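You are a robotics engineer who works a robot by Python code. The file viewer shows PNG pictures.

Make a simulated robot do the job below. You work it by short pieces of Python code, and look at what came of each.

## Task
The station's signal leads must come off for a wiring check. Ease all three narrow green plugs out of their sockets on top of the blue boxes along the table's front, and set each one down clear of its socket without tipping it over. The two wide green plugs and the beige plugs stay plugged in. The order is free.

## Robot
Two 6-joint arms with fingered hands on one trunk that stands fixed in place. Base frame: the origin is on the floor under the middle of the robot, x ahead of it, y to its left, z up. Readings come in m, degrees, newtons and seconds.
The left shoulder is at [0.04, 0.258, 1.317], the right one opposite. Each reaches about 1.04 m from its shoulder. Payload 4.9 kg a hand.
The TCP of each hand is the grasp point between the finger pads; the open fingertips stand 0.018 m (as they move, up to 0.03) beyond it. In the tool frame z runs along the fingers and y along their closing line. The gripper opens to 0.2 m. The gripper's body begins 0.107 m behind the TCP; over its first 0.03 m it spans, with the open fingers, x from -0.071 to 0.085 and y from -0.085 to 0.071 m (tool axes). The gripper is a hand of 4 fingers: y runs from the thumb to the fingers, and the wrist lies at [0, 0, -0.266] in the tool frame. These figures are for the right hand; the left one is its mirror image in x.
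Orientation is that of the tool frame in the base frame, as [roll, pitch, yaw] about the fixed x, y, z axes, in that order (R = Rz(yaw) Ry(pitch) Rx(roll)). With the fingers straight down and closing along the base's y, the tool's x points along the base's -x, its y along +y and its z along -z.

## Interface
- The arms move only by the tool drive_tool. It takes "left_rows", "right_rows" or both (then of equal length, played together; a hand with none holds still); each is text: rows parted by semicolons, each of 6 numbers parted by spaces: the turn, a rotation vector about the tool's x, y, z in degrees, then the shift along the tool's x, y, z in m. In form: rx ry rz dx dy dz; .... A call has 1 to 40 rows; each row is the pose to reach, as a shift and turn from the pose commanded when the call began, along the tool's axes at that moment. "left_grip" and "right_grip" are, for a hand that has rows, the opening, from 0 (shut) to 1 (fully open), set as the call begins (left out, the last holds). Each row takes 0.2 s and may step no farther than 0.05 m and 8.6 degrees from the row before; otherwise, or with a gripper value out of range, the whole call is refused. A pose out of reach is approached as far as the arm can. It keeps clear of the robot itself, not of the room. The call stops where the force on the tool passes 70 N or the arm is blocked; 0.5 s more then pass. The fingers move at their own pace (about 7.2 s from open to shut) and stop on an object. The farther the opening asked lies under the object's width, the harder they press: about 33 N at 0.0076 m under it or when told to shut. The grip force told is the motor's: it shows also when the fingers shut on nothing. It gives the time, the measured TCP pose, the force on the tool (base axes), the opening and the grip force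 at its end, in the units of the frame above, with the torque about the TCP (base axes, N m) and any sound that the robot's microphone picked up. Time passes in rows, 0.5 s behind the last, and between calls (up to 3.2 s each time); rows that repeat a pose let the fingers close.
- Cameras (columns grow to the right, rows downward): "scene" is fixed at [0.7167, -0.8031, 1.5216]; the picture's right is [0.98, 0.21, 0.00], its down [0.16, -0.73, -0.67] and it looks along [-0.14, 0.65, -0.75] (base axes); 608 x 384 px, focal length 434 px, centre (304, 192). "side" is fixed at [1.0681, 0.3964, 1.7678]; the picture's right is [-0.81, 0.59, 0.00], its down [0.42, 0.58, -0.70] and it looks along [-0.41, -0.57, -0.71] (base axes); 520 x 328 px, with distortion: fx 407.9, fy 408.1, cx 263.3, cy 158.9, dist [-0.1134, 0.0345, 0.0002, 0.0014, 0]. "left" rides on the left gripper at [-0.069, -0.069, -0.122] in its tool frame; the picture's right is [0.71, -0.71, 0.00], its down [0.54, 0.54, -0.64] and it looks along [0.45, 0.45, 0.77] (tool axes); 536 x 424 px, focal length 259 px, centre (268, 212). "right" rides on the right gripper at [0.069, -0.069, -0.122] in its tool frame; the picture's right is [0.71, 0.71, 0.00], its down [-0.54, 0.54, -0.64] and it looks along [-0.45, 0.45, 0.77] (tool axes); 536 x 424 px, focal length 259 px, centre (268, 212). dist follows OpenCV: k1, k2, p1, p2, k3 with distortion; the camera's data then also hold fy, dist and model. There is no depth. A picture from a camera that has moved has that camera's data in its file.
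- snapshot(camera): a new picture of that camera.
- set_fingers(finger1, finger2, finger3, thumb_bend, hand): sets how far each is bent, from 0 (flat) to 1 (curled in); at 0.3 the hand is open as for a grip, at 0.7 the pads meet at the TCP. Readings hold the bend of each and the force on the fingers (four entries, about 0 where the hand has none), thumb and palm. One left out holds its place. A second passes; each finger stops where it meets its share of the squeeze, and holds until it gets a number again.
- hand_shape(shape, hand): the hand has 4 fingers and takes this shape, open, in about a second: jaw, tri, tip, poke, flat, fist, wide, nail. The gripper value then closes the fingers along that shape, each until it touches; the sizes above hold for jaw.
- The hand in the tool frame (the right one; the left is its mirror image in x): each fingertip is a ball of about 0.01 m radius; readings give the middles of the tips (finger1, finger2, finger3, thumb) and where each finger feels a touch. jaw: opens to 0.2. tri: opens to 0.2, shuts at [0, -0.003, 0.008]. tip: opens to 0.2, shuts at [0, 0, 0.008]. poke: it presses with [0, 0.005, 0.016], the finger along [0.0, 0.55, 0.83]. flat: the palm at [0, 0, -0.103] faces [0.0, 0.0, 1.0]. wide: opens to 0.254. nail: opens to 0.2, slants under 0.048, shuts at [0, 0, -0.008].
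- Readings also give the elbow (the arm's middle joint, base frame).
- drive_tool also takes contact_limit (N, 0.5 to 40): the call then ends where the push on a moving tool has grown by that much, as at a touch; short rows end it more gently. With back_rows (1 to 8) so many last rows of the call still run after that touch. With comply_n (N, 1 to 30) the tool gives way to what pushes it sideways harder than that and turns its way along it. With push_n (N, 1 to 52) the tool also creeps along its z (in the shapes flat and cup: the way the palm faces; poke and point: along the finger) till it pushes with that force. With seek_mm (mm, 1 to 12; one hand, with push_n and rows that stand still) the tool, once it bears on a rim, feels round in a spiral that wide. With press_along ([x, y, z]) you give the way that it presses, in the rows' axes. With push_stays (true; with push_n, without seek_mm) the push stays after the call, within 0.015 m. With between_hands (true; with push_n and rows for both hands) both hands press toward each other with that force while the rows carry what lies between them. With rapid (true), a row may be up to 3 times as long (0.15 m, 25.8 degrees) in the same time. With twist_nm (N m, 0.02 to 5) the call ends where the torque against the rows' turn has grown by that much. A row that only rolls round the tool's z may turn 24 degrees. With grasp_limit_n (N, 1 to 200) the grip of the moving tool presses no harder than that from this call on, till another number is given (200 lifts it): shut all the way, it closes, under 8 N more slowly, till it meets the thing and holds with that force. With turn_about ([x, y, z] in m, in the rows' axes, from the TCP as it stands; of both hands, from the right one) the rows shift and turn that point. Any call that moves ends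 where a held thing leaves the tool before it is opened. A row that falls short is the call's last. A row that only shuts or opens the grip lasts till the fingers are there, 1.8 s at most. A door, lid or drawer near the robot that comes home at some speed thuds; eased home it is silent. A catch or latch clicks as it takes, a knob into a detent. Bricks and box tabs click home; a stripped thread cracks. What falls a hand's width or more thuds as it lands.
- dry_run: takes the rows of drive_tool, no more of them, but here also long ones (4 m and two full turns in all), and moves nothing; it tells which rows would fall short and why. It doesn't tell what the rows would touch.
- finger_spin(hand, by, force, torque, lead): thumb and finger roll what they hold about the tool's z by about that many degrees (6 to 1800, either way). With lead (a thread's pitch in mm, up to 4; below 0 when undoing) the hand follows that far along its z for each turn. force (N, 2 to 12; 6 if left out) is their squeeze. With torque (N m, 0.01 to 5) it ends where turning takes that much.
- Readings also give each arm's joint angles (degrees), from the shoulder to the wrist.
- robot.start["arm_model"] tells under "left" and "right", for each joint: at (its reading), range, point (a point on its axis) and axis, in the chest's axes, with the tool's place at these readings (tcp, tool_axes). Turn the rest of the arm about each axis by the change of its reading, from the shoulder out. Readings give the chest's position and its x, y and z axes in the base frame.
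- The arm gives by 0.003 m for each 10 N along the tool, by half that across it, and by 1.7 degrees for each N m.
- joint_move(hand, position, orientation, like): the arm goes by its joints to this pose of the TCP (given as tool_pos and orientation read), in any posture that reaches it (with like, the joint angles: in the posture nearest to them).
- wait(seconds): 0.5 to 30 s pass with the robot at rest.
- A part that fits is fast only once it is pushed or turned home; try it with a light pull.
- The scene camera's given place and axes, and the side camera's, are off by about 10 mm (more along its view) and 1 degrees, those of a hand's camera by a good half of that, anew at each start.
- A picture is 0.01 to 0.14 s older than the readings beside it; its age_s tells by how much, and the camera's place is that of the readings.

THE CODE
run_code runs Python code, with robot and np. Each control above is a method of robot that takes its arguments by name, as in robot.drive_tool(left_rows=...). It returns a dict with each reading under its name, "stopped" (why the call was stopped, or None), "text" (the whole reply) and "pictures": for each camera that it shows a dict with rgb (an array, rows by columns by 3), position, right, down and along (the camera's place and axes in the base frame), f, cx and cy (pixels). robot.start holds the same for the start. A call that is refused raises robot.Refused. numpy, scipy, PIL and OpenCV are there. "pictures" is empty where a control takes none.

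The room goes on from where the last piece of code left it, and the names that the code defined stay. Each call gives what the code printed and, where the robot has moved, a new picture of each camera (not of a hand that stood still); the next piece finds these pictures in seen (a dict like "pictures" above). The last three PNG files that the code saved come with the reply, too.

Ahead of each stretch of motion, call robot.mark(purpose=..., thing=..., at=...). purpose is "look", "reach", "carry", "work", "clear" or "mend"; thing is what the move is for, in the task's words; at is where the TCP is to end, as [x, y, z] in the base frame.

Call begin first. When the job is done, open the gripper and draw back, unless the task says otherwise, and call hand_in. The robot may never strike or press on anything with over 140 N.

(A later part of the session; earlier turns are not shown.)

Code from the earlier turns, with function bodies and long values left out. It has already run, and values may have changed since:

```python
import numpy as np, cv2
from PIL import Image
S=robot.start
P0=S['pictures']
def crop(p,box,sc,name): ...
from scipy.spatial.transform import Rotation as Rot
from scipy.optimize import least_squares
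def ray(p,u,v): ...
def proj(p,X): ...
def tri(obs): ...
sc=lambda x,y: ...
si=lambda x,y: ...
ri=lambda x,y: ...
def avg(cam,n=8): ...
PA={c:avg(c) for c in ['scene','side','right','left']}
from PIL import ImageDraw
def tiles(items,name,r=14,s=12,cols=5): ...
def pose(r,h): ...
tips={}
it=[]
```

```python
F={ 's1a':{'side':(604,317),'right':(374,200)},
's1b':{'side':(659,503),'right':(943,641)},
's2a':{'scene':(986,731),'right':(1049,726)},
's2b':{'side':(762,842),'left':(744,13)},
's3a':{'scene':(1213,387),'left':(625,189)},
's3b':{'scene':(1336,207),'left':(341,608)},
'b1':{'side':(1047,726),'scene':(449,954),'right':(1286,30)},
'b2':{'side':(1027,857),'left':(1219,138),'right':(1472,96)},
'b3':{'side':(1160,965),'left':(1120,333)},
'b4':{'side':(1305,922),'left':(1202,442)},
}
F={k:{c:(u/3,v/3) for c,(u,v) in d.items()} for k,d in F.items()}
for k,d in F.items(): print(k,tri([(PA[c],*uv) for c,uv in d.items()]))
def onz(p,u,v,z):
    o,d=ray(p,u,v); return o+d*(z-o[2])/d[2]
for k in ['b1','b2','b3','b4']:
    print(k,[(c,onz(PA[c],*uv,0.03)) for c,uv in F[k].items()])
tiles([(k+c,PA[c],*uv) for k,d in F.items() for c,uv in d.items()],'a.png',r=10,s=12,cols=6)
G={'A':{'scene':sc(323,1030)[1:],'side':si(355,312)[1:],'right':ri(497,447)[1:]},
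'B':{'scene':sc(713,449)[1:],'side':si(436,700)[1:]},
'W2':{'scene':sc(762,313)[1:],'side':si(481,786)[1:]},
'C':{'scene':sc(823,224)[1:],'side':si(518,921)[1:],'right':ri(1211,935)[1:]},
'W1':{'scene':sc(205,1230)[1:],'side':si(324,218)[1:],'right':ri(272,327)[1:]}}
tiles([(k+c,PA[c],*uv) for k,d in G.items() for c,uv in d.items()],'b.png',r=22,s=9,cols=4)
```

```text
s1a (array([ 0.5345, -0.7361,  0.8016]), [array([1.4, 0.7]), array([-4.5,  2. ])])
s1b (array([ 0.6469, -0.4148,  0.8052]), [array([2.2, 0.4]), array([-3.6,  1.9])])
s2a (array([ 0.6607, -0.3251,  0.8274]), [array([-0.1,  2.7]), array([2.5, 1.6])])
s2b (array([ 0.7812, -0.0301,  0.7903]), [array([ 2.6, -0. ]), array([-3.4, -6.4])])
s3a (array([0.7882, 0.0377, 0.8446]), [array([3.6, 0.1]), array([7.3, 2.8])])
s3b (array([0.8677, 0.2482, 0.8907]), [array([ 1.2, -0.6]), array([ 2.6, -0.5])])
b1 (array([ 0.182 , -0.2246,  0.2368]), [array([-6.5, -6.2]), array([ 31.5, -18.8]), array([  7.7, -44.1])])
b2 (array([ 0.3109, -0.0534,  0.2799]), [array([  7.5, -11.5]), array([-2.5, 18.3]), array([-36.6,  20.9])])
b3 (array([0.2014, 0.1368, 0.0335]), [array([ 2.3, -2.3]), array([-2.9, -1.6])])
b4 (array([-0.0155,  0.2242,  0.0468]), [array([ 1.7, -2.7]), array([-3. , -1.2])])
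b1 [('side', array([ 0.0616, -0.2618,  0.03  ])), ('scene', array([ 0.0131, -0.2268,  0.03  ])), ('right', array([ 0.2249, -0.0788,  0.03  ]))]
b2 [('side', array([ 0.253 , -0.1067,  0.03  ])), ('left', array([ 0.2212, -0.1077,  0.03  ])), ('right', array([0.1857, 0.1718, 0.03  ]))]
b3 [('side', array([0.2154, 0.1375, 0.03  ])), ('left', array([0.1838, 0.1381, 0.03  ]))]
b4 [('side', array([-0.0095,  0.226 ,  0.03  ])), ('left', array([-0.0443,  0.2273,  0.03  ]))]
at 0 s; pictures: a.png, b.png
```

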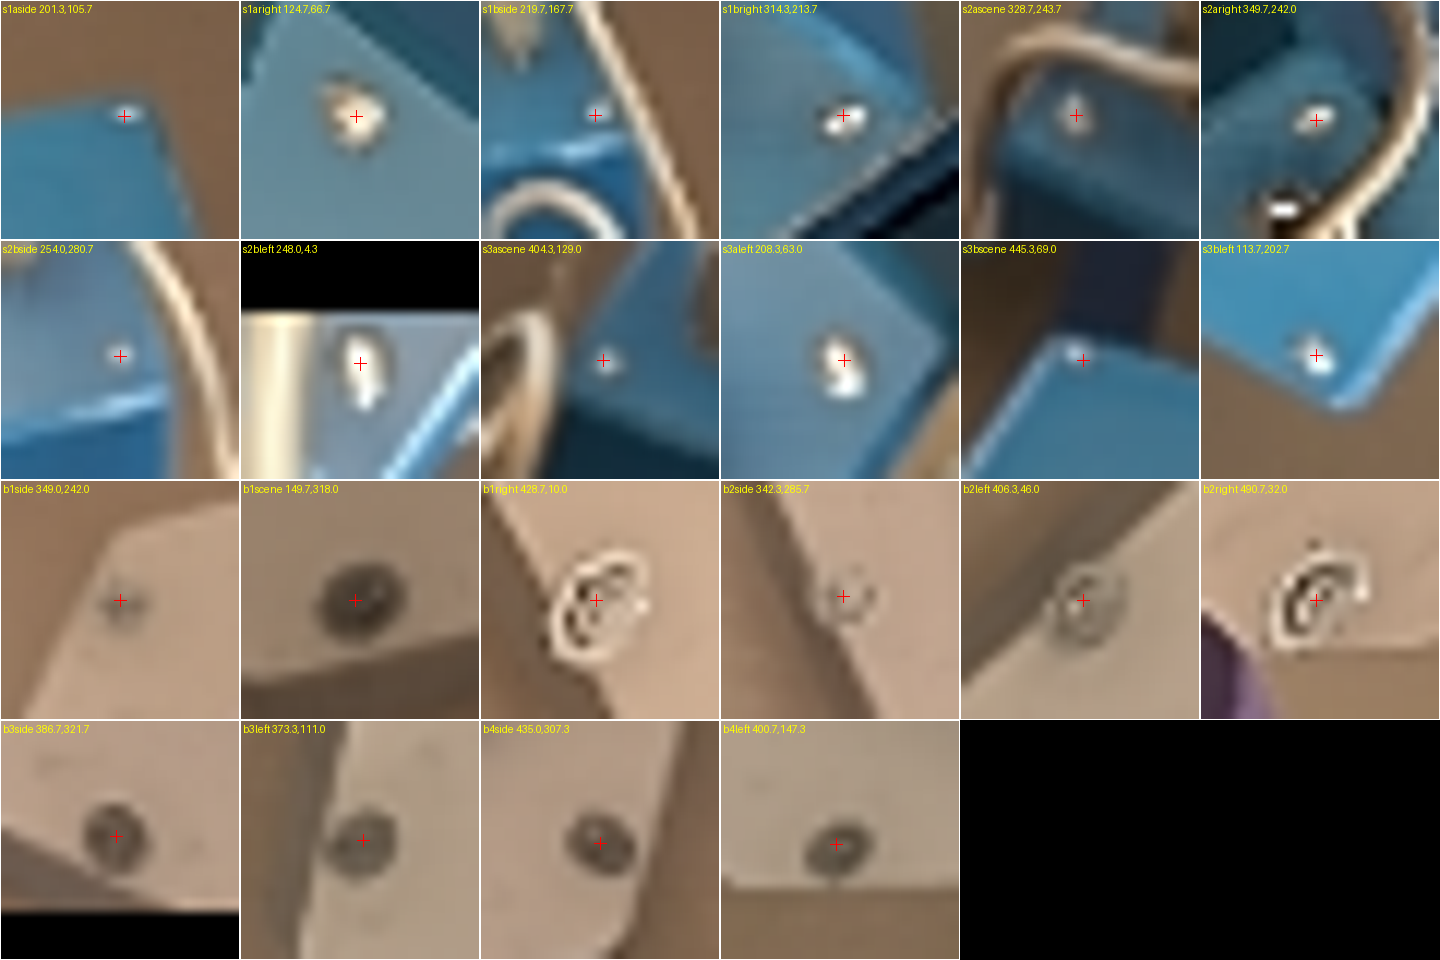

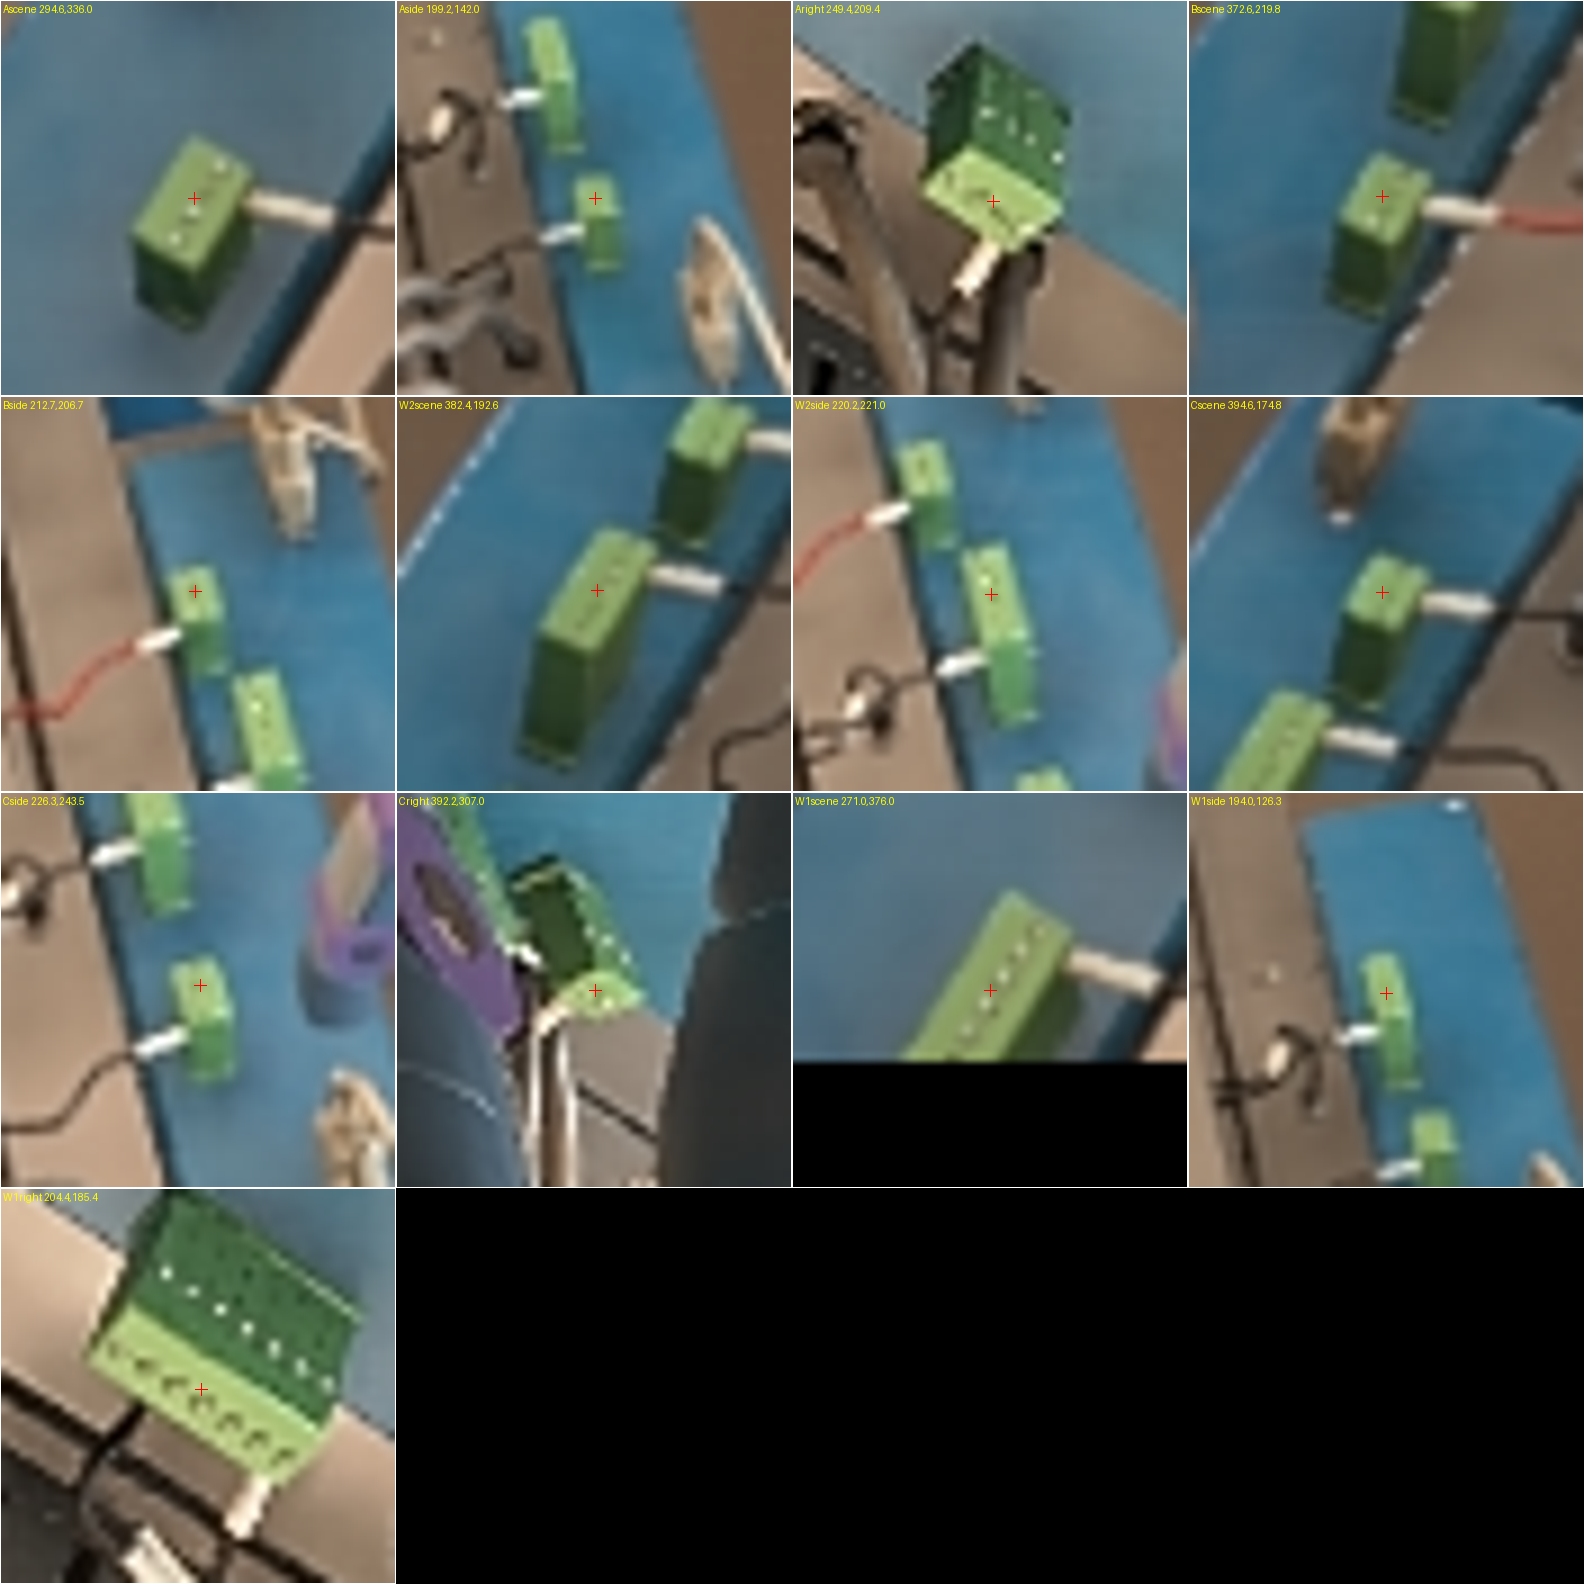

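```python
F['b1']={'side':(349.1,242.5),'scene':(150.1,318.2)}
F['b2']={'side':(342.5,285.7),'left':(406.6,46.4),'right':(428.9,10.5)}
F['b3']={'side':(386.7,321.9),'left':(373.3,111.4),'right':(490.9,32.1)}
F['b4']={'side':(435.1,307.6),'left':(400.9,147.7)}
F['s3b']['scene']=(445.0,68.5);F['s2b']['left']=(248.2,4.8);F['s3a']['left']=(208.2,63.5)
G['A']['scene']=(294.5,336.4);G['A']['right']=(249.4,209.3);G['B']['scene']=(372.8,220.0);G['C']['scene']=(395.2,174.9);G['C']['right']=(392.6,307.4);G['W2']['side']=(220.6,221.2)
G['W1']={'side':(194.0,125.8),'right':(204.9,186.0)}
OBS=[]
for k,d in {**F,**G}.items():
    for c,uv in d.items(): OBS.append((k,c,PA[c],np.array(uv),0.5))
TO={'scene':{'l0':(-9.4,-6),'l1':(-9.3,-6.9),'l2':(-10.7,-5.4),'l3':(-9.2,-5),'r1':(-5.1,-3.4),'r2':(-2.2,-1.9),'r3':(-4.3,0)},
'side':{'l0':(-6.2,.7),'l1':(-6.2,2.1),'l2':(-5,1.8),'r0':(-2.6,1.4),'r1':(-2.8,2),'r2':(-4.1,1.1),'r3':(-3,1)},
'right':{'r1':(0,1),'r2':(-2.7,1)},'left':{'l1':(6.5,-2.2),'l2':(9.2,-1.2)}}
KN=[(tips[k],c,PA[c],proj(PA[c],tips[k])+o,1.2 if c in('scene','side') else 2) for c,d in TO.items() for k,o in d.items()]
cams=['scene','side','right','left']
def corr(p,x):
    R=np.c_[p['right'],p['down'],p['along']]; q=dict(p)
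    q['position']=p['position']+R@x[:3]; R2=R@Rot.from_rotvec(x[3:6]).as_matrix()
    q['right'],q['down'],q['along']=R2.T; return q
def BA(verbose=True):
    global CX,PT
    names=sorted({o[0] for o in OBS})
    X0=[tri([(o[2],*o[3]) for o in OBS if o[0]==n])[0] for n in names]
    def un(x): return {c:x[6*i:6*i+6] for i,c in enumerate(cams)},{n:x[24+3*i:27+3*i] for i,n in enumerate(names)}
    def res(x):
        C,P=un(x); r=[]
        for k,c,p,uv,s in OBS: r+=list((proj(corr(p,C[c]),P[k])-uv)/s)
        for X,c,p,uv,s in KN: r+=list((proj(corr(p,C[c]),X)-uv)/s)
        for c in cams:
            k=1 if c in('scene','side') else .55
            r+=list(C[c][:3]/(k*np.array([.007,.007,.012])))+list(C[c][3:]/(k*np.radians(.8)))
        sz=np.array([P[n][2] for n in names if n[0]=='s']); r+=list((sz-sz.mean())/.0007)
        bz=np.array([P[n][2] for n in names if n[0]=='b']); r+=list((bz-bz.mean())/.001)
        br=np.array([np.hypot(*P[n][:2]) for n in names if n[0]=='b']); r+=list((br-br.mean())/.002)
        return np.array(r)
    s=least_squares(res,np.r_[np.zeros(24),np.ravel(X0)],x_scale=.01,loss='soft_l1')
    CX,PT=un(s.x)
    sd=np.sqrt(np.diag(np.linalg.inv(s.jac.T@s.jac))); cs,ps=un(sd)
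    if verbose:
        print('cost',s.cost,len(s.fun))
        for c in cams: print(c,CX[c][:3],np.degrees(CX[c][3:]))
        for n in names: print(n,PT[n],ps[n],[np.round(proj(corr(o[2],CX[o[1]]),PT[n])-o[3],1).tolist() for o in OBS if o[0]==n])
BA()
d=PT['s3b']-PT['s1a'];print(np.degrees(np.arctan2(d[1],d[0])))
```

```text
cost 12.227570842303397 142
scene [ 0.0019 -0.004  -0.0018] [-0.8857  0.7255  1.1195]
side [-0.0016 -0.0017 -0.0048] [ 0.1367  0.7312 -0.7842]
right [0.0018 0.0001 0.0021] [ 0.06   -0.1379 -0.049 ]
left [-0.0059 -0.0002  0.0031] [-0.7449 -0.0546 -0.0462]
A [ 0.6469 -0.5262  0.8402] [0.0013 0.001  0.0016] [[0.1, 0.0], [-0.0, -0.2], [0.1, -0.1]]
B [ 0.7503 -0.2655  0.8397] [0.0013 0.0014 0.0018] [[0.0, 0.0], [0.0, -0.0]]
C [ 0.786  -0.1362  0.842 ] [0.0013 0.0015 0.0016] [[-0.3, -0.1], [-0.1, 0.2], [-0.2, 0.1]]
W1 [ 0.6254 -0.5997  0.8485] [0.0018 0.0013 0.0022] [[-0.1, -0.0], [0.0, -0.0]]
W2 [ 0.7627 -0.201   0.8518] [0.0013 0.0015 0.0017] [[-0.0, -0.0], [-0.0, 0.0]]
b1 [ 0.041  -0.2422  0.0505] [0.0039 0.0019 0.0066] [[-0.1, 0.0], [-0.0, -0.0]]
b2 [ 0.2301 -0.0881  0.0505] [0.0024 0.0019 0.0066] [[0.0, 0.1], [-0.0, -0.1], [0.1, -0.0]]
b3 [0.1916 0.1549 0.0506] [0.0026 0.0021 0.0066] [[0.1, -0.0], [0.1, 0.1], [-0.2, -0.1]]
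b4 [-0.0352  0.2429  0.0505] [0.0037 0.0021 0.0067] [[0.0, 0.1], [-0.0, 0.1]]
s1a [ 0.5272 -0.7266  0.8098] [0.0018 0.002  0.0018] [[0.1, 0.3], [-0.1, -0.0]]
s1b [ 0.6375 -0.4132  0.8094] [0.0017 0.0014 0.0018] [[0.1, -0.6], [0.0, 0.2]]
s2a [ 0.6717 -0.3177  0.8099] [0.0014 0.0015 0.0018] [[0.1, 0.2], [0.2, -0.1]]
s2b [ 0.7775 -0.0184  0.8098] [0.0013 0.0013 0.0018] [[0.2, 0.0], [-0.0, -0.0]]
s3a [0.8038 0.0556 0.8099] [0.0013 0.0015 0.0018] [[0.2, 0.2], [0.1, 0.1]]
s3b [0.9069 0.3434 0.8098] [0.002  0.0032 0.0019] [[-0.1, 0.2], [-0.1, 0.1]]
70.46414594012016
at 0 s; pictures: none, as the robot has not moved
```

```python
th=np.radians(70.5); U=np.array([np.cos(th),np.sin(th),0]); W=np.array([np.sin(th),-np.cos(th),0]); Z=np.array([0,0,1.])
TB=np.c_[W,U,Z]
tf=lambda X:np.array(X)@TB
bf=lambda w,u,z:TB@np.array([w,u,z])
PC={c:corr(PA[c],CX[c]) for c in cams}
for k in PT: print(k,tf(PT[k]))
# corners of A top
def tl(c,uv0,col,row,x,y,r=22,s=9): 
    return (int(round(uv0[0]))-r+(x-col*2*r*s)/s,int(round(uv0[1]))-r+(y-row*2*r*s)/s)
for x,y in [(196,135),(254,169),(192,267),(134,232)]: print('A sc',tf(onz(PC['scene'],*tl(0,(294.6,336),0,0,x,y),0.8405)))
for x,y in [(968,147),(1063,208),(1016,254),(922,192)]: print('A r',tf(onz(PC['right'],*tl(0,(249.4,209.4),2,0,x,y),0.8405)))
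def rect(p,z,wr,ur,ppm=2500):
    ws=np.arange(wr[1],wr[0],-1/ppm); us=np.arange(ur[1],ur[0],-1/ppm)
    uu,ww=np.meshgrid(us,ws); X=np.c_[ww.ravel(),uu.ravel(),np.full(ww.size,z)]@TB.T
    uv=proj(p,X).reshape(*ww.shape,2).astype(np.float32)-.5
    im=Image.fromarray(cv2.remap(p['rgb'],uv[...,0],uv[...,1],cv2.INTER_CUBIC)); d=ImageDraw.Draw(im)
    for w in np.arange(np.ceil(wr[0]*50)/50,wr[1],.02):
        y=(wr[1]-w)*ppm; d.line([0,y,8,y],fill='yellow'); d.text((10,y-5),f'{w:.2f}',fill='yellow')
    for u in np.arange(np.ceil(ur[0]*50)/50,ur[1],.02):
        x=(ur[1]-u)*ppm; d.line([x,0,x,8],fill='yellow'); d.text((x-10,10),f'{u:.2f}',fill='yellow')
    return im
def vstack(ims,name):
    o=Image.new('RGB',(max(i.width for i in ims),sum(i.height for i in ims)));y=0
    for i in ims:o.paste(i,(0,y));y+=i.height
    o.save(name)
vstack([rect(PC[c],0.809,(0.70,0.92),(-0.42,0.28),2300) for c in ['scene','side','right']],'a.png')
# obstacles
def T3(**k): 
    X,e=tri([(PC[c],u/3,v/3) for c,(u,v) in k.items()]); return tf(X),e
print('knob',T3(scene=(1320,738),side=(459,474),right=(812,1100)))
print('beige1 top',T3(scene=(934,765),side=(634,433)))
print('beige2 top',T3(scene=(1033,645),side=(648,522)))
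print('beige3 top',T3(scene=(1192,378),side=(727,761)))
```

```text
A [ 0.7855 -0.2801  0.8402]
B [0.7959 0.0002 0.8397]
C [0.7864 0.1339 0.842 ]
W1 [ 0.7898 -0.3565  0.8485]
W2 [0.786  0.0652 0.8518]
b1 [ 0.1195 -0.2146  0.0505]
b2 [ 0.2463 -0.0063  0.0505]
b3 [0.1289 0.21   0.0506]
b4 [-0.1143  0.2172  0.0505]
s1a [ 0.7395 -0.5089  0.8098]
s1b [ 0.7388 -0.1767  0.8094]
s2a [ 0.7392 -0.0752  0.8099]
s2b [0.739  0.2422 0.8098]
s3a [0.7392 0.3207 0.8099]
s3b [0.7402 0.6265 0.8098]
A sc [ 0.7793 -0.2694  0.8405]
A sc [ 0.7917 -0.2696  0.8405]
A sc [ 0.7913 -0.2906  0.8405]
A sc [ 0.7791 -0.2905  0.8405]
A r [ 0.7795 -0.2909  0.8405]
A r [ 0.7787 -0.2705  0.8405]
A r [ 0.792  -0.2697  0.8405]
A r [ 0.7922 -0.2905  0.8405]
knob (array([ 0.9335, -0.099 ,  0.9791]), [array([-0.1,  0.3]), array([-0.1, -0. ]), array([0.4, 0.1])])
beige1 top (array([ 0.7575, -0.1755,  0.9178]), [array([0.9, 0.5]), array([ 0.5, -0.2])])
beige2 top (array([ 0.7647, -0.0643,  0.9044]), [array([1.9, 1. ]), array([ 1.2, -0.5])])
beige3 top (array([0.755 , 0.2115, 0.9046]), [array([2.5, 1.1]), array([ 2.2, -1. ])])
at 0 s; pictures: a.png
```

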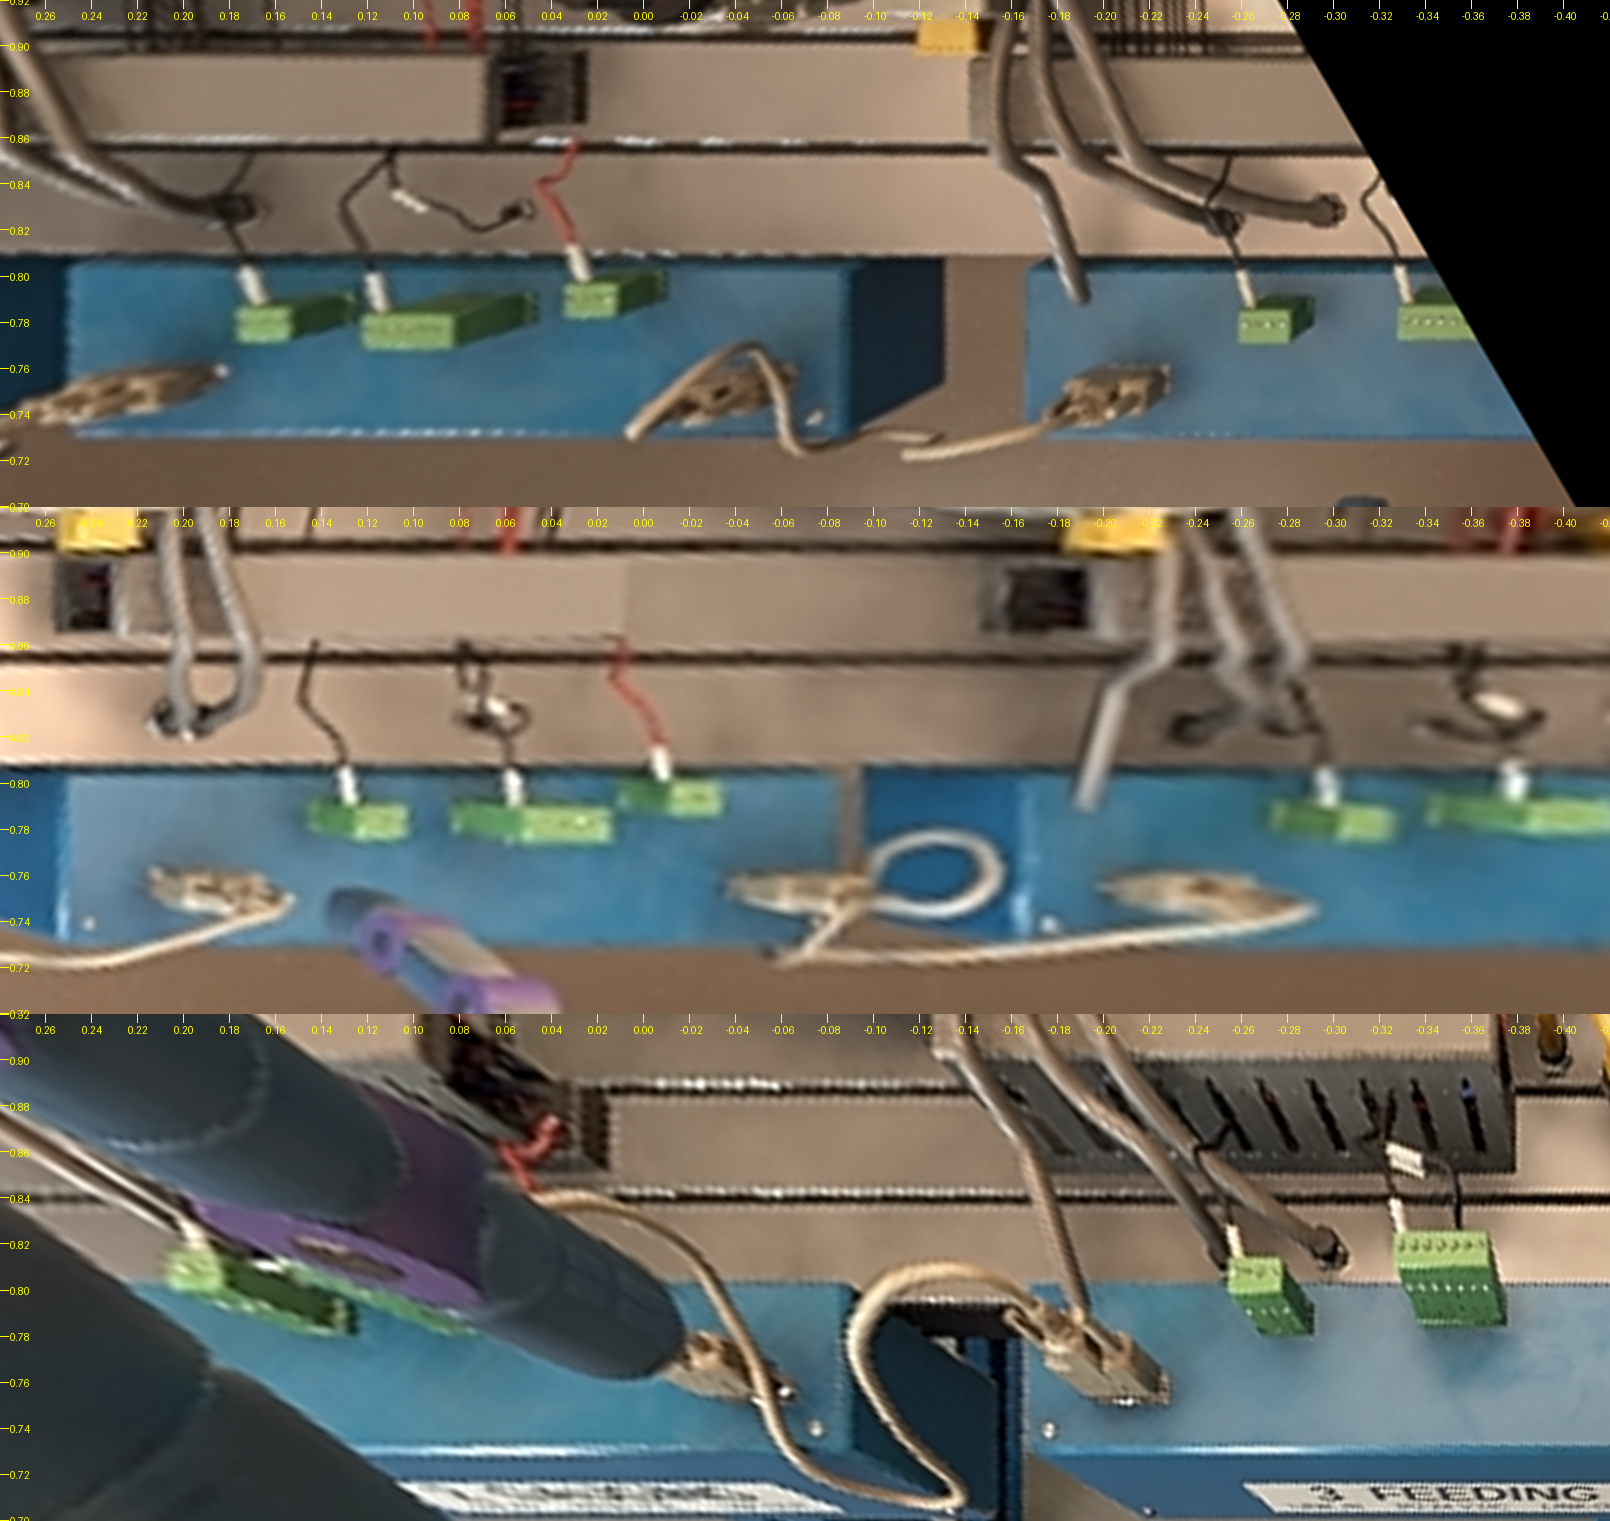

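```python
vstack([rect(PC[c],0.85,(0.72,1.04),(-0.45,0.30),2000) for c in ['scene','side']],'a.png')
vstack([rect(PC[c],0.85,(0.72,1.04),(-0.45,0.30),2000) for c in ['right']],'b.png')
def R3(z=0.809,**k):
    X,e=tri([(PC[c],*proj(PC[c],bf(w,u,z))) for c,(w,u) in k.items()]); return tf(X),e
print('grommet',R3(scene=(.828,-.297),right=(.816,-.299)))
print('duct top corner',R3(scene=(.861,.068),side=(.864,.008)))
print('sleeve end B',R3(scene=(.813,.030),side=(.816,-.007)))
print('bend B',R3(scene=(.839,.044),side=(.843,.013)))
print('end B',R3(scene=(.859,.029),side=(.862,.010)))
print('sleeve end A',R3(scene=(.803,-.259),side=(.807,-.296),right=(.829,-.255)))
print('grey end',R3(scene=(.789,-.192),side=(.789,-.192)))
print('grey knee',R3(scene=(.852,-.156),side=(.855,-.226)))
for c in cams: print(c,tf(PC[c]['position']))
print(proj(PC['scene'],PC['right']['position'])*3,proj(PC['side'],PC['left']['position'])*3)
def Rtool(tilt=0,yaw=0):
    R0=np.c_[-W,U,-Z]
    return Rot.from_rotvec(Z*np.radians(yaw)).as_matrix()@Rot.from_rotvec(-U*np.radians(tilt)).as_matrix()@R0
CUR={h:pose(S,h) for h in['left','right']}
def row(h,p,R):
    p0,R0=CUR[h]
    return ' '.join(f'{x:.3f}' for x in Rot.from_matrix(R0.T@R).as_rotvec(degrees=True))+' '+' '.join(f'{x:.5f}' for x in R0.T@(p-p0))
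print(tf(Rtool(10)[:,2]))
for k,t in [('A',0),('B',0),('C',0),('C',5),('C',10)]:
    print(k,t,robot.dry_run(right_rows=row('right',PT[k]+[0,0,.08],Rtool(t))+';'+row('right',PT[k]+[0,0,-.005],Rtool(t)))['text'])
```

```text
grommet (array([ 0.8258, -0.2932,  0.795 ]), [array([-0.1,  0.3]), array([0.2, 0.1])])
duct top corner (array([0.865 , 0.0368, 0.8473]), [array([-0.2, -0.1]), array([-0.2,  0.1])])
sleeve end B (array([0.8175, 0.0116, 0.8332]), [array([0., 0.]), array([ 0., -0.])])
bend B (array([0.8428, 0.0281, 0.8294]), [array([0.4, 0.2]), array([ 0.3, -0.1])])
end B (array([0.8613, 0.0194, 0.8217]), [array([0.4, 0.2]), array([ 0.3, -0.1])])
sleeve end A (array([ 0.8088, -0.2685,  0.8355]), [array([0.3, 0.2]), array([-0. , -0.1]), array([ 0.4, -0.2])])
grey end (array([ 0.789 , -0.192 ,  0.8089]), [array([-0.,  0.]), array([0., 0.])])
grey knee (array([ 0.857 , -0.1794,  0.8556]), [array([-0.6, -0.3]), array([-0.3,  0.1])])
scene [ 0.9444 -0.5153  1.5256]
side [0.8766 0.7318 1.7724]
right [ 0.5804 -0.4292  1.1482]
left [0.7312 0.216  1.1785]
[143.4904 723.5935] [764.3529 531.333 ]
[ 0.1736 -0.     -0.9848]
A 0 right hand would fall short: row 1, 2 (row 1: joint 2 at its end (1 is at the shoulder); short by 0.037 m and 1.0 degrees; another posture of the arm reaches the last pose)
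right fingertips at the last pose, as now bent (base frame): [[0.543, -0.488, 0.827], [0.682, -0.422, 0.826], [0.749, -0.561, 0.827], [0.609, -0.628, 0.827]]
B 0 right hand would fall short: row 1, 2 (row 1: joint 2 at its end (1 is at the shoulder); short by 0.278 m and 2.0 degrees; another posture of the arm reaches the last pose)
right fingertips at the last pose, as now bent (base frame): [[0.647, -0.228, 0.826], [0.786, -0.161, 0.825], [0.852, -0.3, 0.826], [0.713, -0.368, 0.826]]
C 0 right hand would fall short: row 1, 2 (row 1: joint 2 at its end (1 is at the shoulder); short by 0.397 m and 2.0 degrees; no clear posture reaches the last pose from here; it does with the tool turned by [13.0, -27.0, 0.0] degrees about the base axes)
right fingertips at the last pose, as now bent (base frame): [[0.682, -0.098, 0.828], [0.821, -0.032, 0.827], [0.888, -0.171, 0.828], [0.748, -0.238, 0.828]]
C 5 right hand would fall short: row 1, 2 (row 1: joint 2 at its end (1 is at the shoulder); short by 0.394 m and 4.0 degrees; another posture of the arm reaches the last pose)
right fingertips at the last pose, as now bent (base frame): [[0.683, -0.099, 0.818], [0.822, -0.032, 0.828], [0.888, -0.171, 0.837], [0.749, -0.239, 0.828]]
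C 10 right hand would fall short: row 1, 2 (row 1: joint 2 at its end (1 is at the shoulder); short by 0.391 m and 7.0 degrees; another posture of the arm reaches the last pose)
right fingertips at the last pose, as now bent (base frame): [[0.685, -0.099, 0.809], [0.823, -0.032, 0.828], [0.887, -0.171, 0.847], [0.75, -0.239, 0.828]]
at 0 s; pictures: scene, side, a.png, b.png
```

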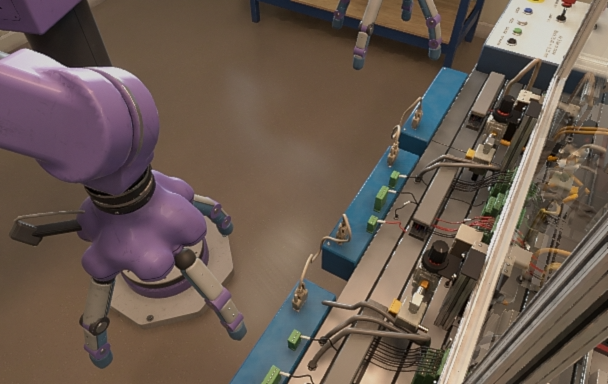

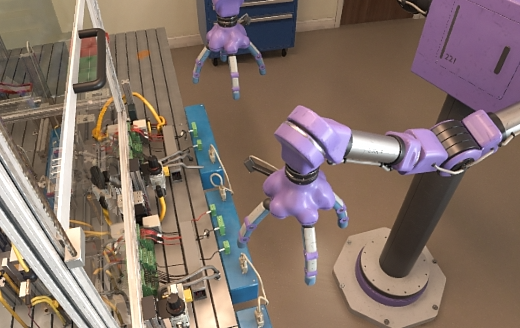

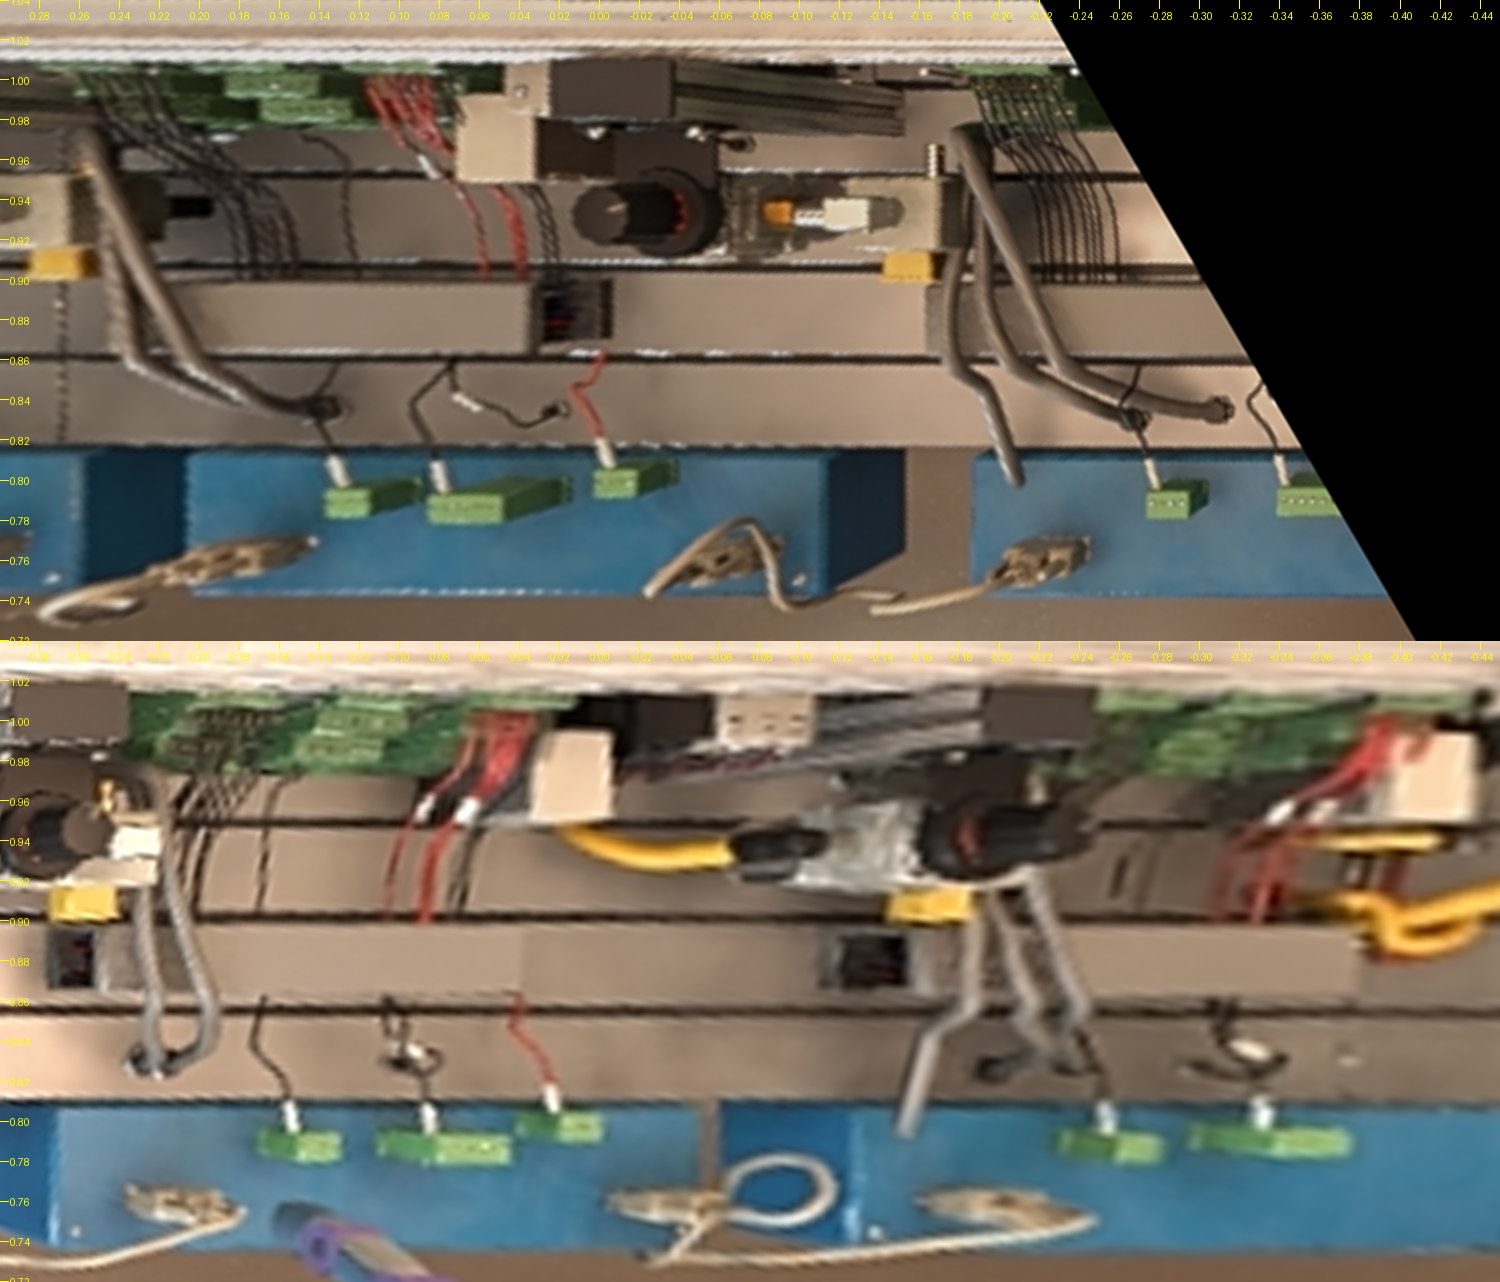

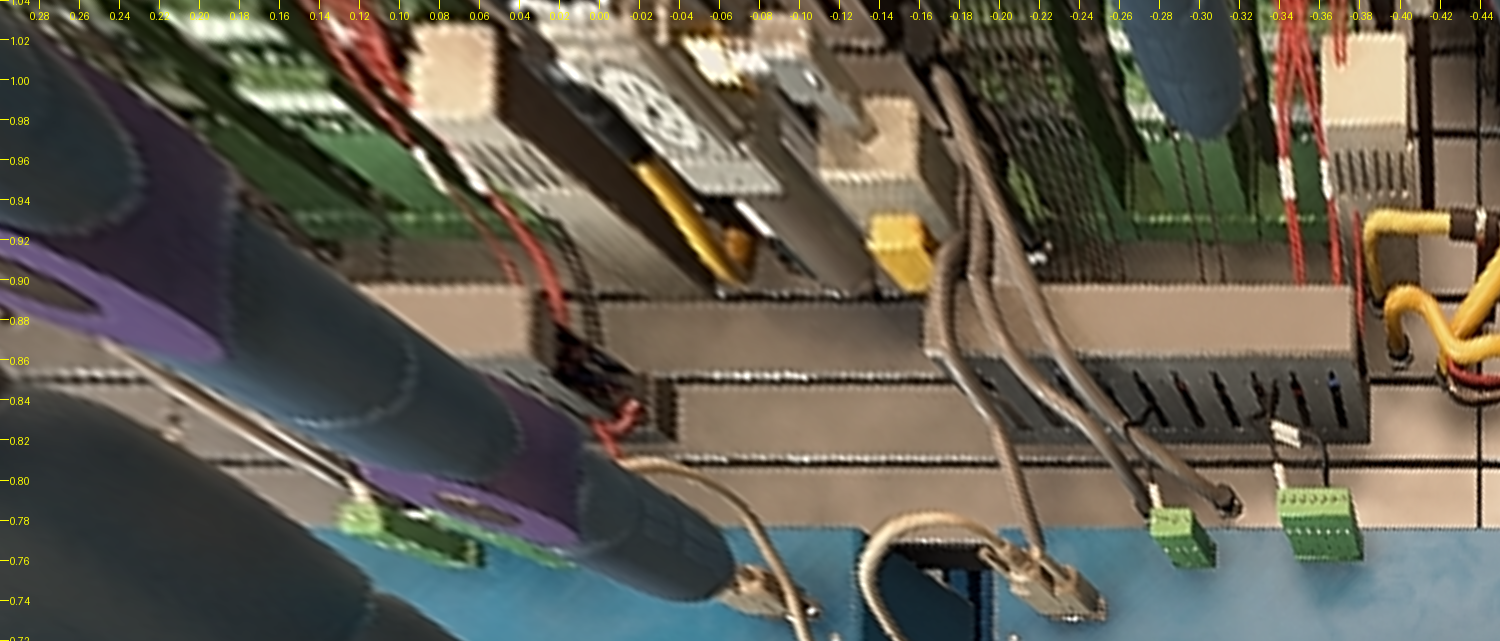

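```python
AM=S['arm_model']; CH=np.array(S['chest position'])
def fk(h,q,full=False):
    m=AM[h]; R=np.eye(3); t=np.zeros(3); pts=[]
    for i in range(7):
        a=np.array(m['axis'][i]); p=np.array(m['point'][i]); pts.append(R@p+t+CH)
        if not a.any(): continue
        Ri=Rot.from_rotvec(a/np.linalg.norm(a)*np.radians(q[i]-m['at'][i])).as_matrix()
        t=t+R@(p-Ri@p); R=R@Ri
    o=(R@np.array(m['tcp'])+t+CH,R@np.array(m['tool_axes']).T)
    return o+(np.array(pts),) if full else o
IDX=[0,1,3,4,5,6]
def ik(h,p,R,q0):
    def r(x):
        q=np.zeros(7);q[IDX]=x;a,b=fk(h,q); return np.r_[a-p,.3*Rot.from_matrix(b@R.T).as_rotvec()]
    s=least_squares(r,np.array(q0,float)[IDX],method='lm',max_nfev=300); q=np.zeros(7); q[IDX]=(s.x+180)%360-180
    rg=np.array(AM[h]['range'])[IDX]
    return q,np.linalg.norm(s.fun),min((q[IDX]-rg[:,0]).min(),(rg[:,1]-q[IDX]).min())
rng=np.random.default_rng(0)
def allik(h,p,R,n=20):
    rg=np.array(AM[h]['range']); out=[]
    for i in range(n):
        q,e,m=ik(h,p,R,rng.uniform(rg[:,0],rg[:,1]))
        if e<1e-3 and m>-15 and not any(np.abs(q-o[0]).max()<2 for o in out): out.append((q,m))
    return out
for h,k,p,R in [('right','start',*CUR['right']),('left','start',*CUR['left'])]+[('right',k+str(t),PT[k]-[0,0,.005],Rtool(t)) for k,t in [('A',0),('A',10),('A',20),('B',0),('B',10),('C',5),('C',10)]]+[('left','C'+str(t),PT['C'],Rtool(t)) for t in (20,30)]:
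    print(h,k)
    for q,m in allik(h,p,R): print('   ',q.round(0),round(m),fk(h,q,True)[2][3].round(2))
```

```text
right start
    [  16.   64.    0.   99.  122. -142.   -4.] 22 [ 0.12 -0.59  1.17]
    [-22. 116.   0. 100. 133. -76. -37.] 31 [ 0.13 -0.59  1.45]
    [  16.   64.    0.  100. -168.  142.   66.] -4 [ 0.12 -0.59  1.17]
    [-22. 116.   0. 100. -89.  76. 100.] 31 [ 0.13 -0.59  1.45]
left start
    [  61.  -20.    0.   55.   99.  160. -170.] 2 [0.36 0.13 1.17]
    [  61.  -20.    0.   55.   60. -160.  151.] 3 [0.36 0.13 1.17]
right A0
    [  36.   27.    0.   61.   65. -123.  -40.] 41 [ 0.26 -0.43  1.07]
    [ 36.  27.   0.  61. 159. 123.  54.] 5 [ 0.26 -0.43  1.07]
    [ -75.  153.    0.   61. -177.  -50.  -76.] -13 [ 0.37 -0.43  1.37]
right A10
    [ 26.  29.   0.  74. 168. 113.  64.] -4 [ 0.21 -0.44  1.04]
    [-69. 151.   0.  74. 168. -30. -74.] -4 [ 0.36 -0.44  1.4 ]
    [  26.   29.    0.   74.   62. -113.  -42.] 51 [ 0.21 -0.44  1.04]
    [-69. 151.   0.  74. -27.  30.  91.] -4 [ 0.36 -0.44  1.4 ]
right A20
    [ 18.  32.   0.  84. 175. 100.  75.] -11 [ 0.17 -0.46  1.03]
    [-66. 148.   0.  84. 134. -13. -52.] -1 [ 0.34 -0.46  1.42]
    [  18.   32.    0.   84.   57. -100.  -43.] 55 [ 0.17 -0.46  1.03]
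right B0
    [  51.    1.    0.   43.   38. -115.  -33.] 24 [ 0.35 -0.26  1.11]
    [ 51.   1.   0.  43. 142. 115.  71.] 22 [ 0.35 -0.26  1.11]
right B10
    [ 41.  -1.   0.  59. 140. 111.  74.] 22 [ 0.31 -0.25  1.06]
    [  41.   -1.    0.   59.   32. -111.  -34.] 22 [ 0.31 -0.25  1.06]
right C5
    [ 77. -10.   0.  -6.  17. -78. -37.] -8 [ 0.41 -0.19  1.26]
    [ 77. -10.   0.  -6. 153.  78.  99.] -8 [ 0.41 -0.19  1.26]
    [ 60. -10.   0.  26. 143.  98.  89.] 13 [ 0.37 -0.19  1.16]
right C10
    [ 52. -11.   0.  39. 138. 100.  88.] 12 [ 0.35 -0.19  1.12]
left C20
left C30
    [ 47. -29.   0.  36.  -3. -68. 113.] -6 [0.3  0.07 1.12]
    [  47.  -29.    0.   36.  140.   68. -104.] -6 [0.3  0.07 1.12]
at 0 s; pictures: none, as the robot has not moved
```

```python
qs=np.array(S['right_joint angles']); qA=np.array([36,27,0,61,65,-123,-40.])
for t in (5,8,10): print(t,ik('right',PT['C']-[0,0,.005],Rtool(t),[51,1,0,43,38,-115,-33]))
def simj(p,R,like):
    q,e,m=ik('right',p,R,like); print('end',p,q.round(),round(e,4),round(m))
    a=CUR['right'][0]
    for s in np.linspace(0,1,11):
        x,Rr,pts=fk('right',qs+s*(q-qs),True); l=np.clip((x-a)@(p-a)/((p-a)@(p-a)+1e-9),0,1)
        tp=np.array([x+Rr@v for v in [[.12,0,.018],[-.12,0,.018],[0,.12,.018],[0,-.12,.018]]])
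        print('  ',round(s,1),tf(x).round(2),'dev',round(np.linalg.norm(x-a-l*(p-a)),2),'z',tf(Rr[:,2]).round(1),'wmax',tf(tp)[:,0].max().round(2),'zmin',tp[:,2].min().round(2))
simj(bf(.74,-.29,.98),Rtool(0),qA)
simj(bf(.68,-.33,1.0),Rtool(15),qA)
simj(bf(.68,-.33,1.03),Rtool(40),qA)
```

```text
5 (array([ 59.9923, -10.0124,   0.    ,  25.7032,  22.5653, -98.1219,
       -31.2473]), np.float64(3.8788246065797646e-16), np.float64(12.987630192540678))
8 (array([ 54.7512, -10.7751,   0.    ,  34.8717,  20.7729, -99.945 ,
       -30.6822]), np.float64(6.674399529147503e-16), np.float64(12.224856394590176))
10 (array([  52.069 ,  -11.2894,    0.    ,   39.3461,   19.1641, -100.0389,
        -30.7746]), np.float64(6.397985360488953e-16), np.float64(11.71063781039777))
end [ 0.6008 -0.5204  0.98  ] [  34.   35.    0.   83.  107. -164.   -1.] 0.0 0
   0.0 [ 0.65 -0.37  1.03] dev 0.0 z [ 0.  0. -1.] wmax 0.77 zmin 1.01
   0.1 [ 0.74 -0.29  1.07] dev 0.08 z [ 0.3  0.4 -0.9] wmax 0.85 zmin 1.01
   0.2 [ 0.82 -0.26  1.17] dev 0.2 z [ 0.6  0.6 -0.5] wmax 0.92 zmin 1.08
   0.3 [ 0.89 -0.32  1.26] dev 0.32 z [ 0.9  0.5 -0.1] wmax 0.95 zmin 1.17
   0.4 [ 0.92 -0.42  1.29] dev 0.38 z [1.  0.1 0.1] wmax 0.95 zmin 1.21
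   0.5 [ 0.92 -0.52  1.25] dev 0.38 z [ 1.  -0.3 -0. ] wmax 0.96 zmin 1.16
   0.6 [ 0.89 -0.56  1.16] dev 0.34 z [ 0.8 -0.5 -0.3] wmax 0.97 zmin 1.07
   0.7 [ 0.85 -0.53  1.06] dev 0.26 z [ 0.6 -0.4 -0.7] wmax 0.96 zmin 0.98
   0.8 [ 0.8  -0.45  0.99] dev 0.16 z [ 0.3 -0.3 -0.9] wmax 0.9 zmin 0.93
   0.9 [ 0.76 -0.37  0.97] dev 0.07 z [ 0.1 -0.1 -1. ] wmax 0.86 zmin 0.94
   1.0 [ 0.74 -0.29  0.98] dev 0.0 z [ 0.  0. -1.] wmax 0.86 zmin 0.96
end [ 0.5308 -0.5381  1.    ] [   5.   70.    0.  109.   98. -108.  -18.] 0.0 35
   0.0 [ 0.65 -0.37  1.03] dev 0.0 z [ 0.  0. -1.] wmax 0.77 zmin 1.01
   0.1 [ 0.69 -0.28  1.04] dev 0.07 z [ 0.2  0.4 -0.9] wmax 0.81 zmin 0.99
   0.2 [ 0.74 -0.22  1.1 ] dev 0.16 z [ 0.4  0.6 -0.7] wmax 0.85 zmin 1.02
   0.3 [ 0.79 -0.2   1.16] dev 0.24 z [ 0.6  0.7 -0.4] wmax 0.89 zmin 1.07
   0.4 [ 0.84 -0.23  1.21] dev 0.28 z [ 0.8  0.6 -0.2] wmax 0.91 zmin 1.11
   0.5 [ 0.87 -0.29  1.23] dev 0.3 z [ 0.9  0.3 -0.1] wmax 0.93 zmin 1.13
   0.6 [ 0.88 -0.35  1.2 ] dev 0.28 z [ 1.   0.1 -0.2] wmax 0.93 zmin 1.1
   0.7 [ 0.86 -0.38  1.15] dev 0.24 z [ 0.9 -0.1 -0.4] wmax 0.91 zmin 1.04
   0.8 [ 0.81 -0.39  1.08] dev 0.17 z [ 0.7 -0.1 -0.7] wmax 0.89 zmin 0.99
   0.9 [ 0.75 -0.37  1.03] dev 0.08 z [ 0.5 -0.1 -0.9] wmax 0.86 zmin 0.95
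   1.0 [ 0.68 -0.33  1.  ] dev 0.0 z [ 0.3  0.  -1. ] wmax 0.8 zmin 0.95
end [ 0.5308 -0.5381  1.03  ] [-12.  90.   0. 122.  68. -75.  -3.] 0.0459 22
   0.0 [ 0.65 -0.37  1.03] dev 0.0 z [ 0.  0. -1.] wmax 0.77 zmin 1.01
   0.1 [ 0.67 -0.28  1.03] dev 0.05 z [ 0.1  0.3 -1. ] wmax 0.79 zmin 0.98
   0.2 [ 0.69 -0.22  1.05] dev 0.12 z [ 0.2  0.5 -0.8] wmax 0.81 zmin 0.98
   0.3 [ 0.72 -0.17  1.09] dev 0.17 z [ 0.4  0.7 -0.6] wmax 0.83 zmin 1.01
   0.4 [ 0.75 -0.16  1.13] dev 0.21 z [ 0.5  0.7 -0.5] wmax 0.85 zmin 1.04
   0.5 [ 0.79 -0.17  1.16] dev 0.23 z [ 0.7  0.6 -0.4] wmax 0.87 zmin 1.05
   0.6 [ 0.81 -0.19  1.16] dev 0.23 z [ 0.8  0.5 -0.3] wmax 0.88 zmin 1.06
   0.7 [ 0.81 -0.23  1.14] dev 0.2 z [ 0.9  0.3 -0.4] wmax 0.88 zmin 1.04
   0.8 [ 0.8  -0.27  1.11] dev 0.16 z [ 0.9  0.1 -0.5] wmax 0.87 zmin 1.0
   0.9 [ 0.76 -0.29  1.07] dev 0.1 z [ 0.8  0.  -0.6] wmax 0.85 zmin 0.96
   1.0 [ 0.7  -0.3   1.02] dev 0.04 z [ 0.6 -0.1 -0.8] wmax 0.81 zmin 0.94
at 0 s; pictures: none, as the robot has not moved
```

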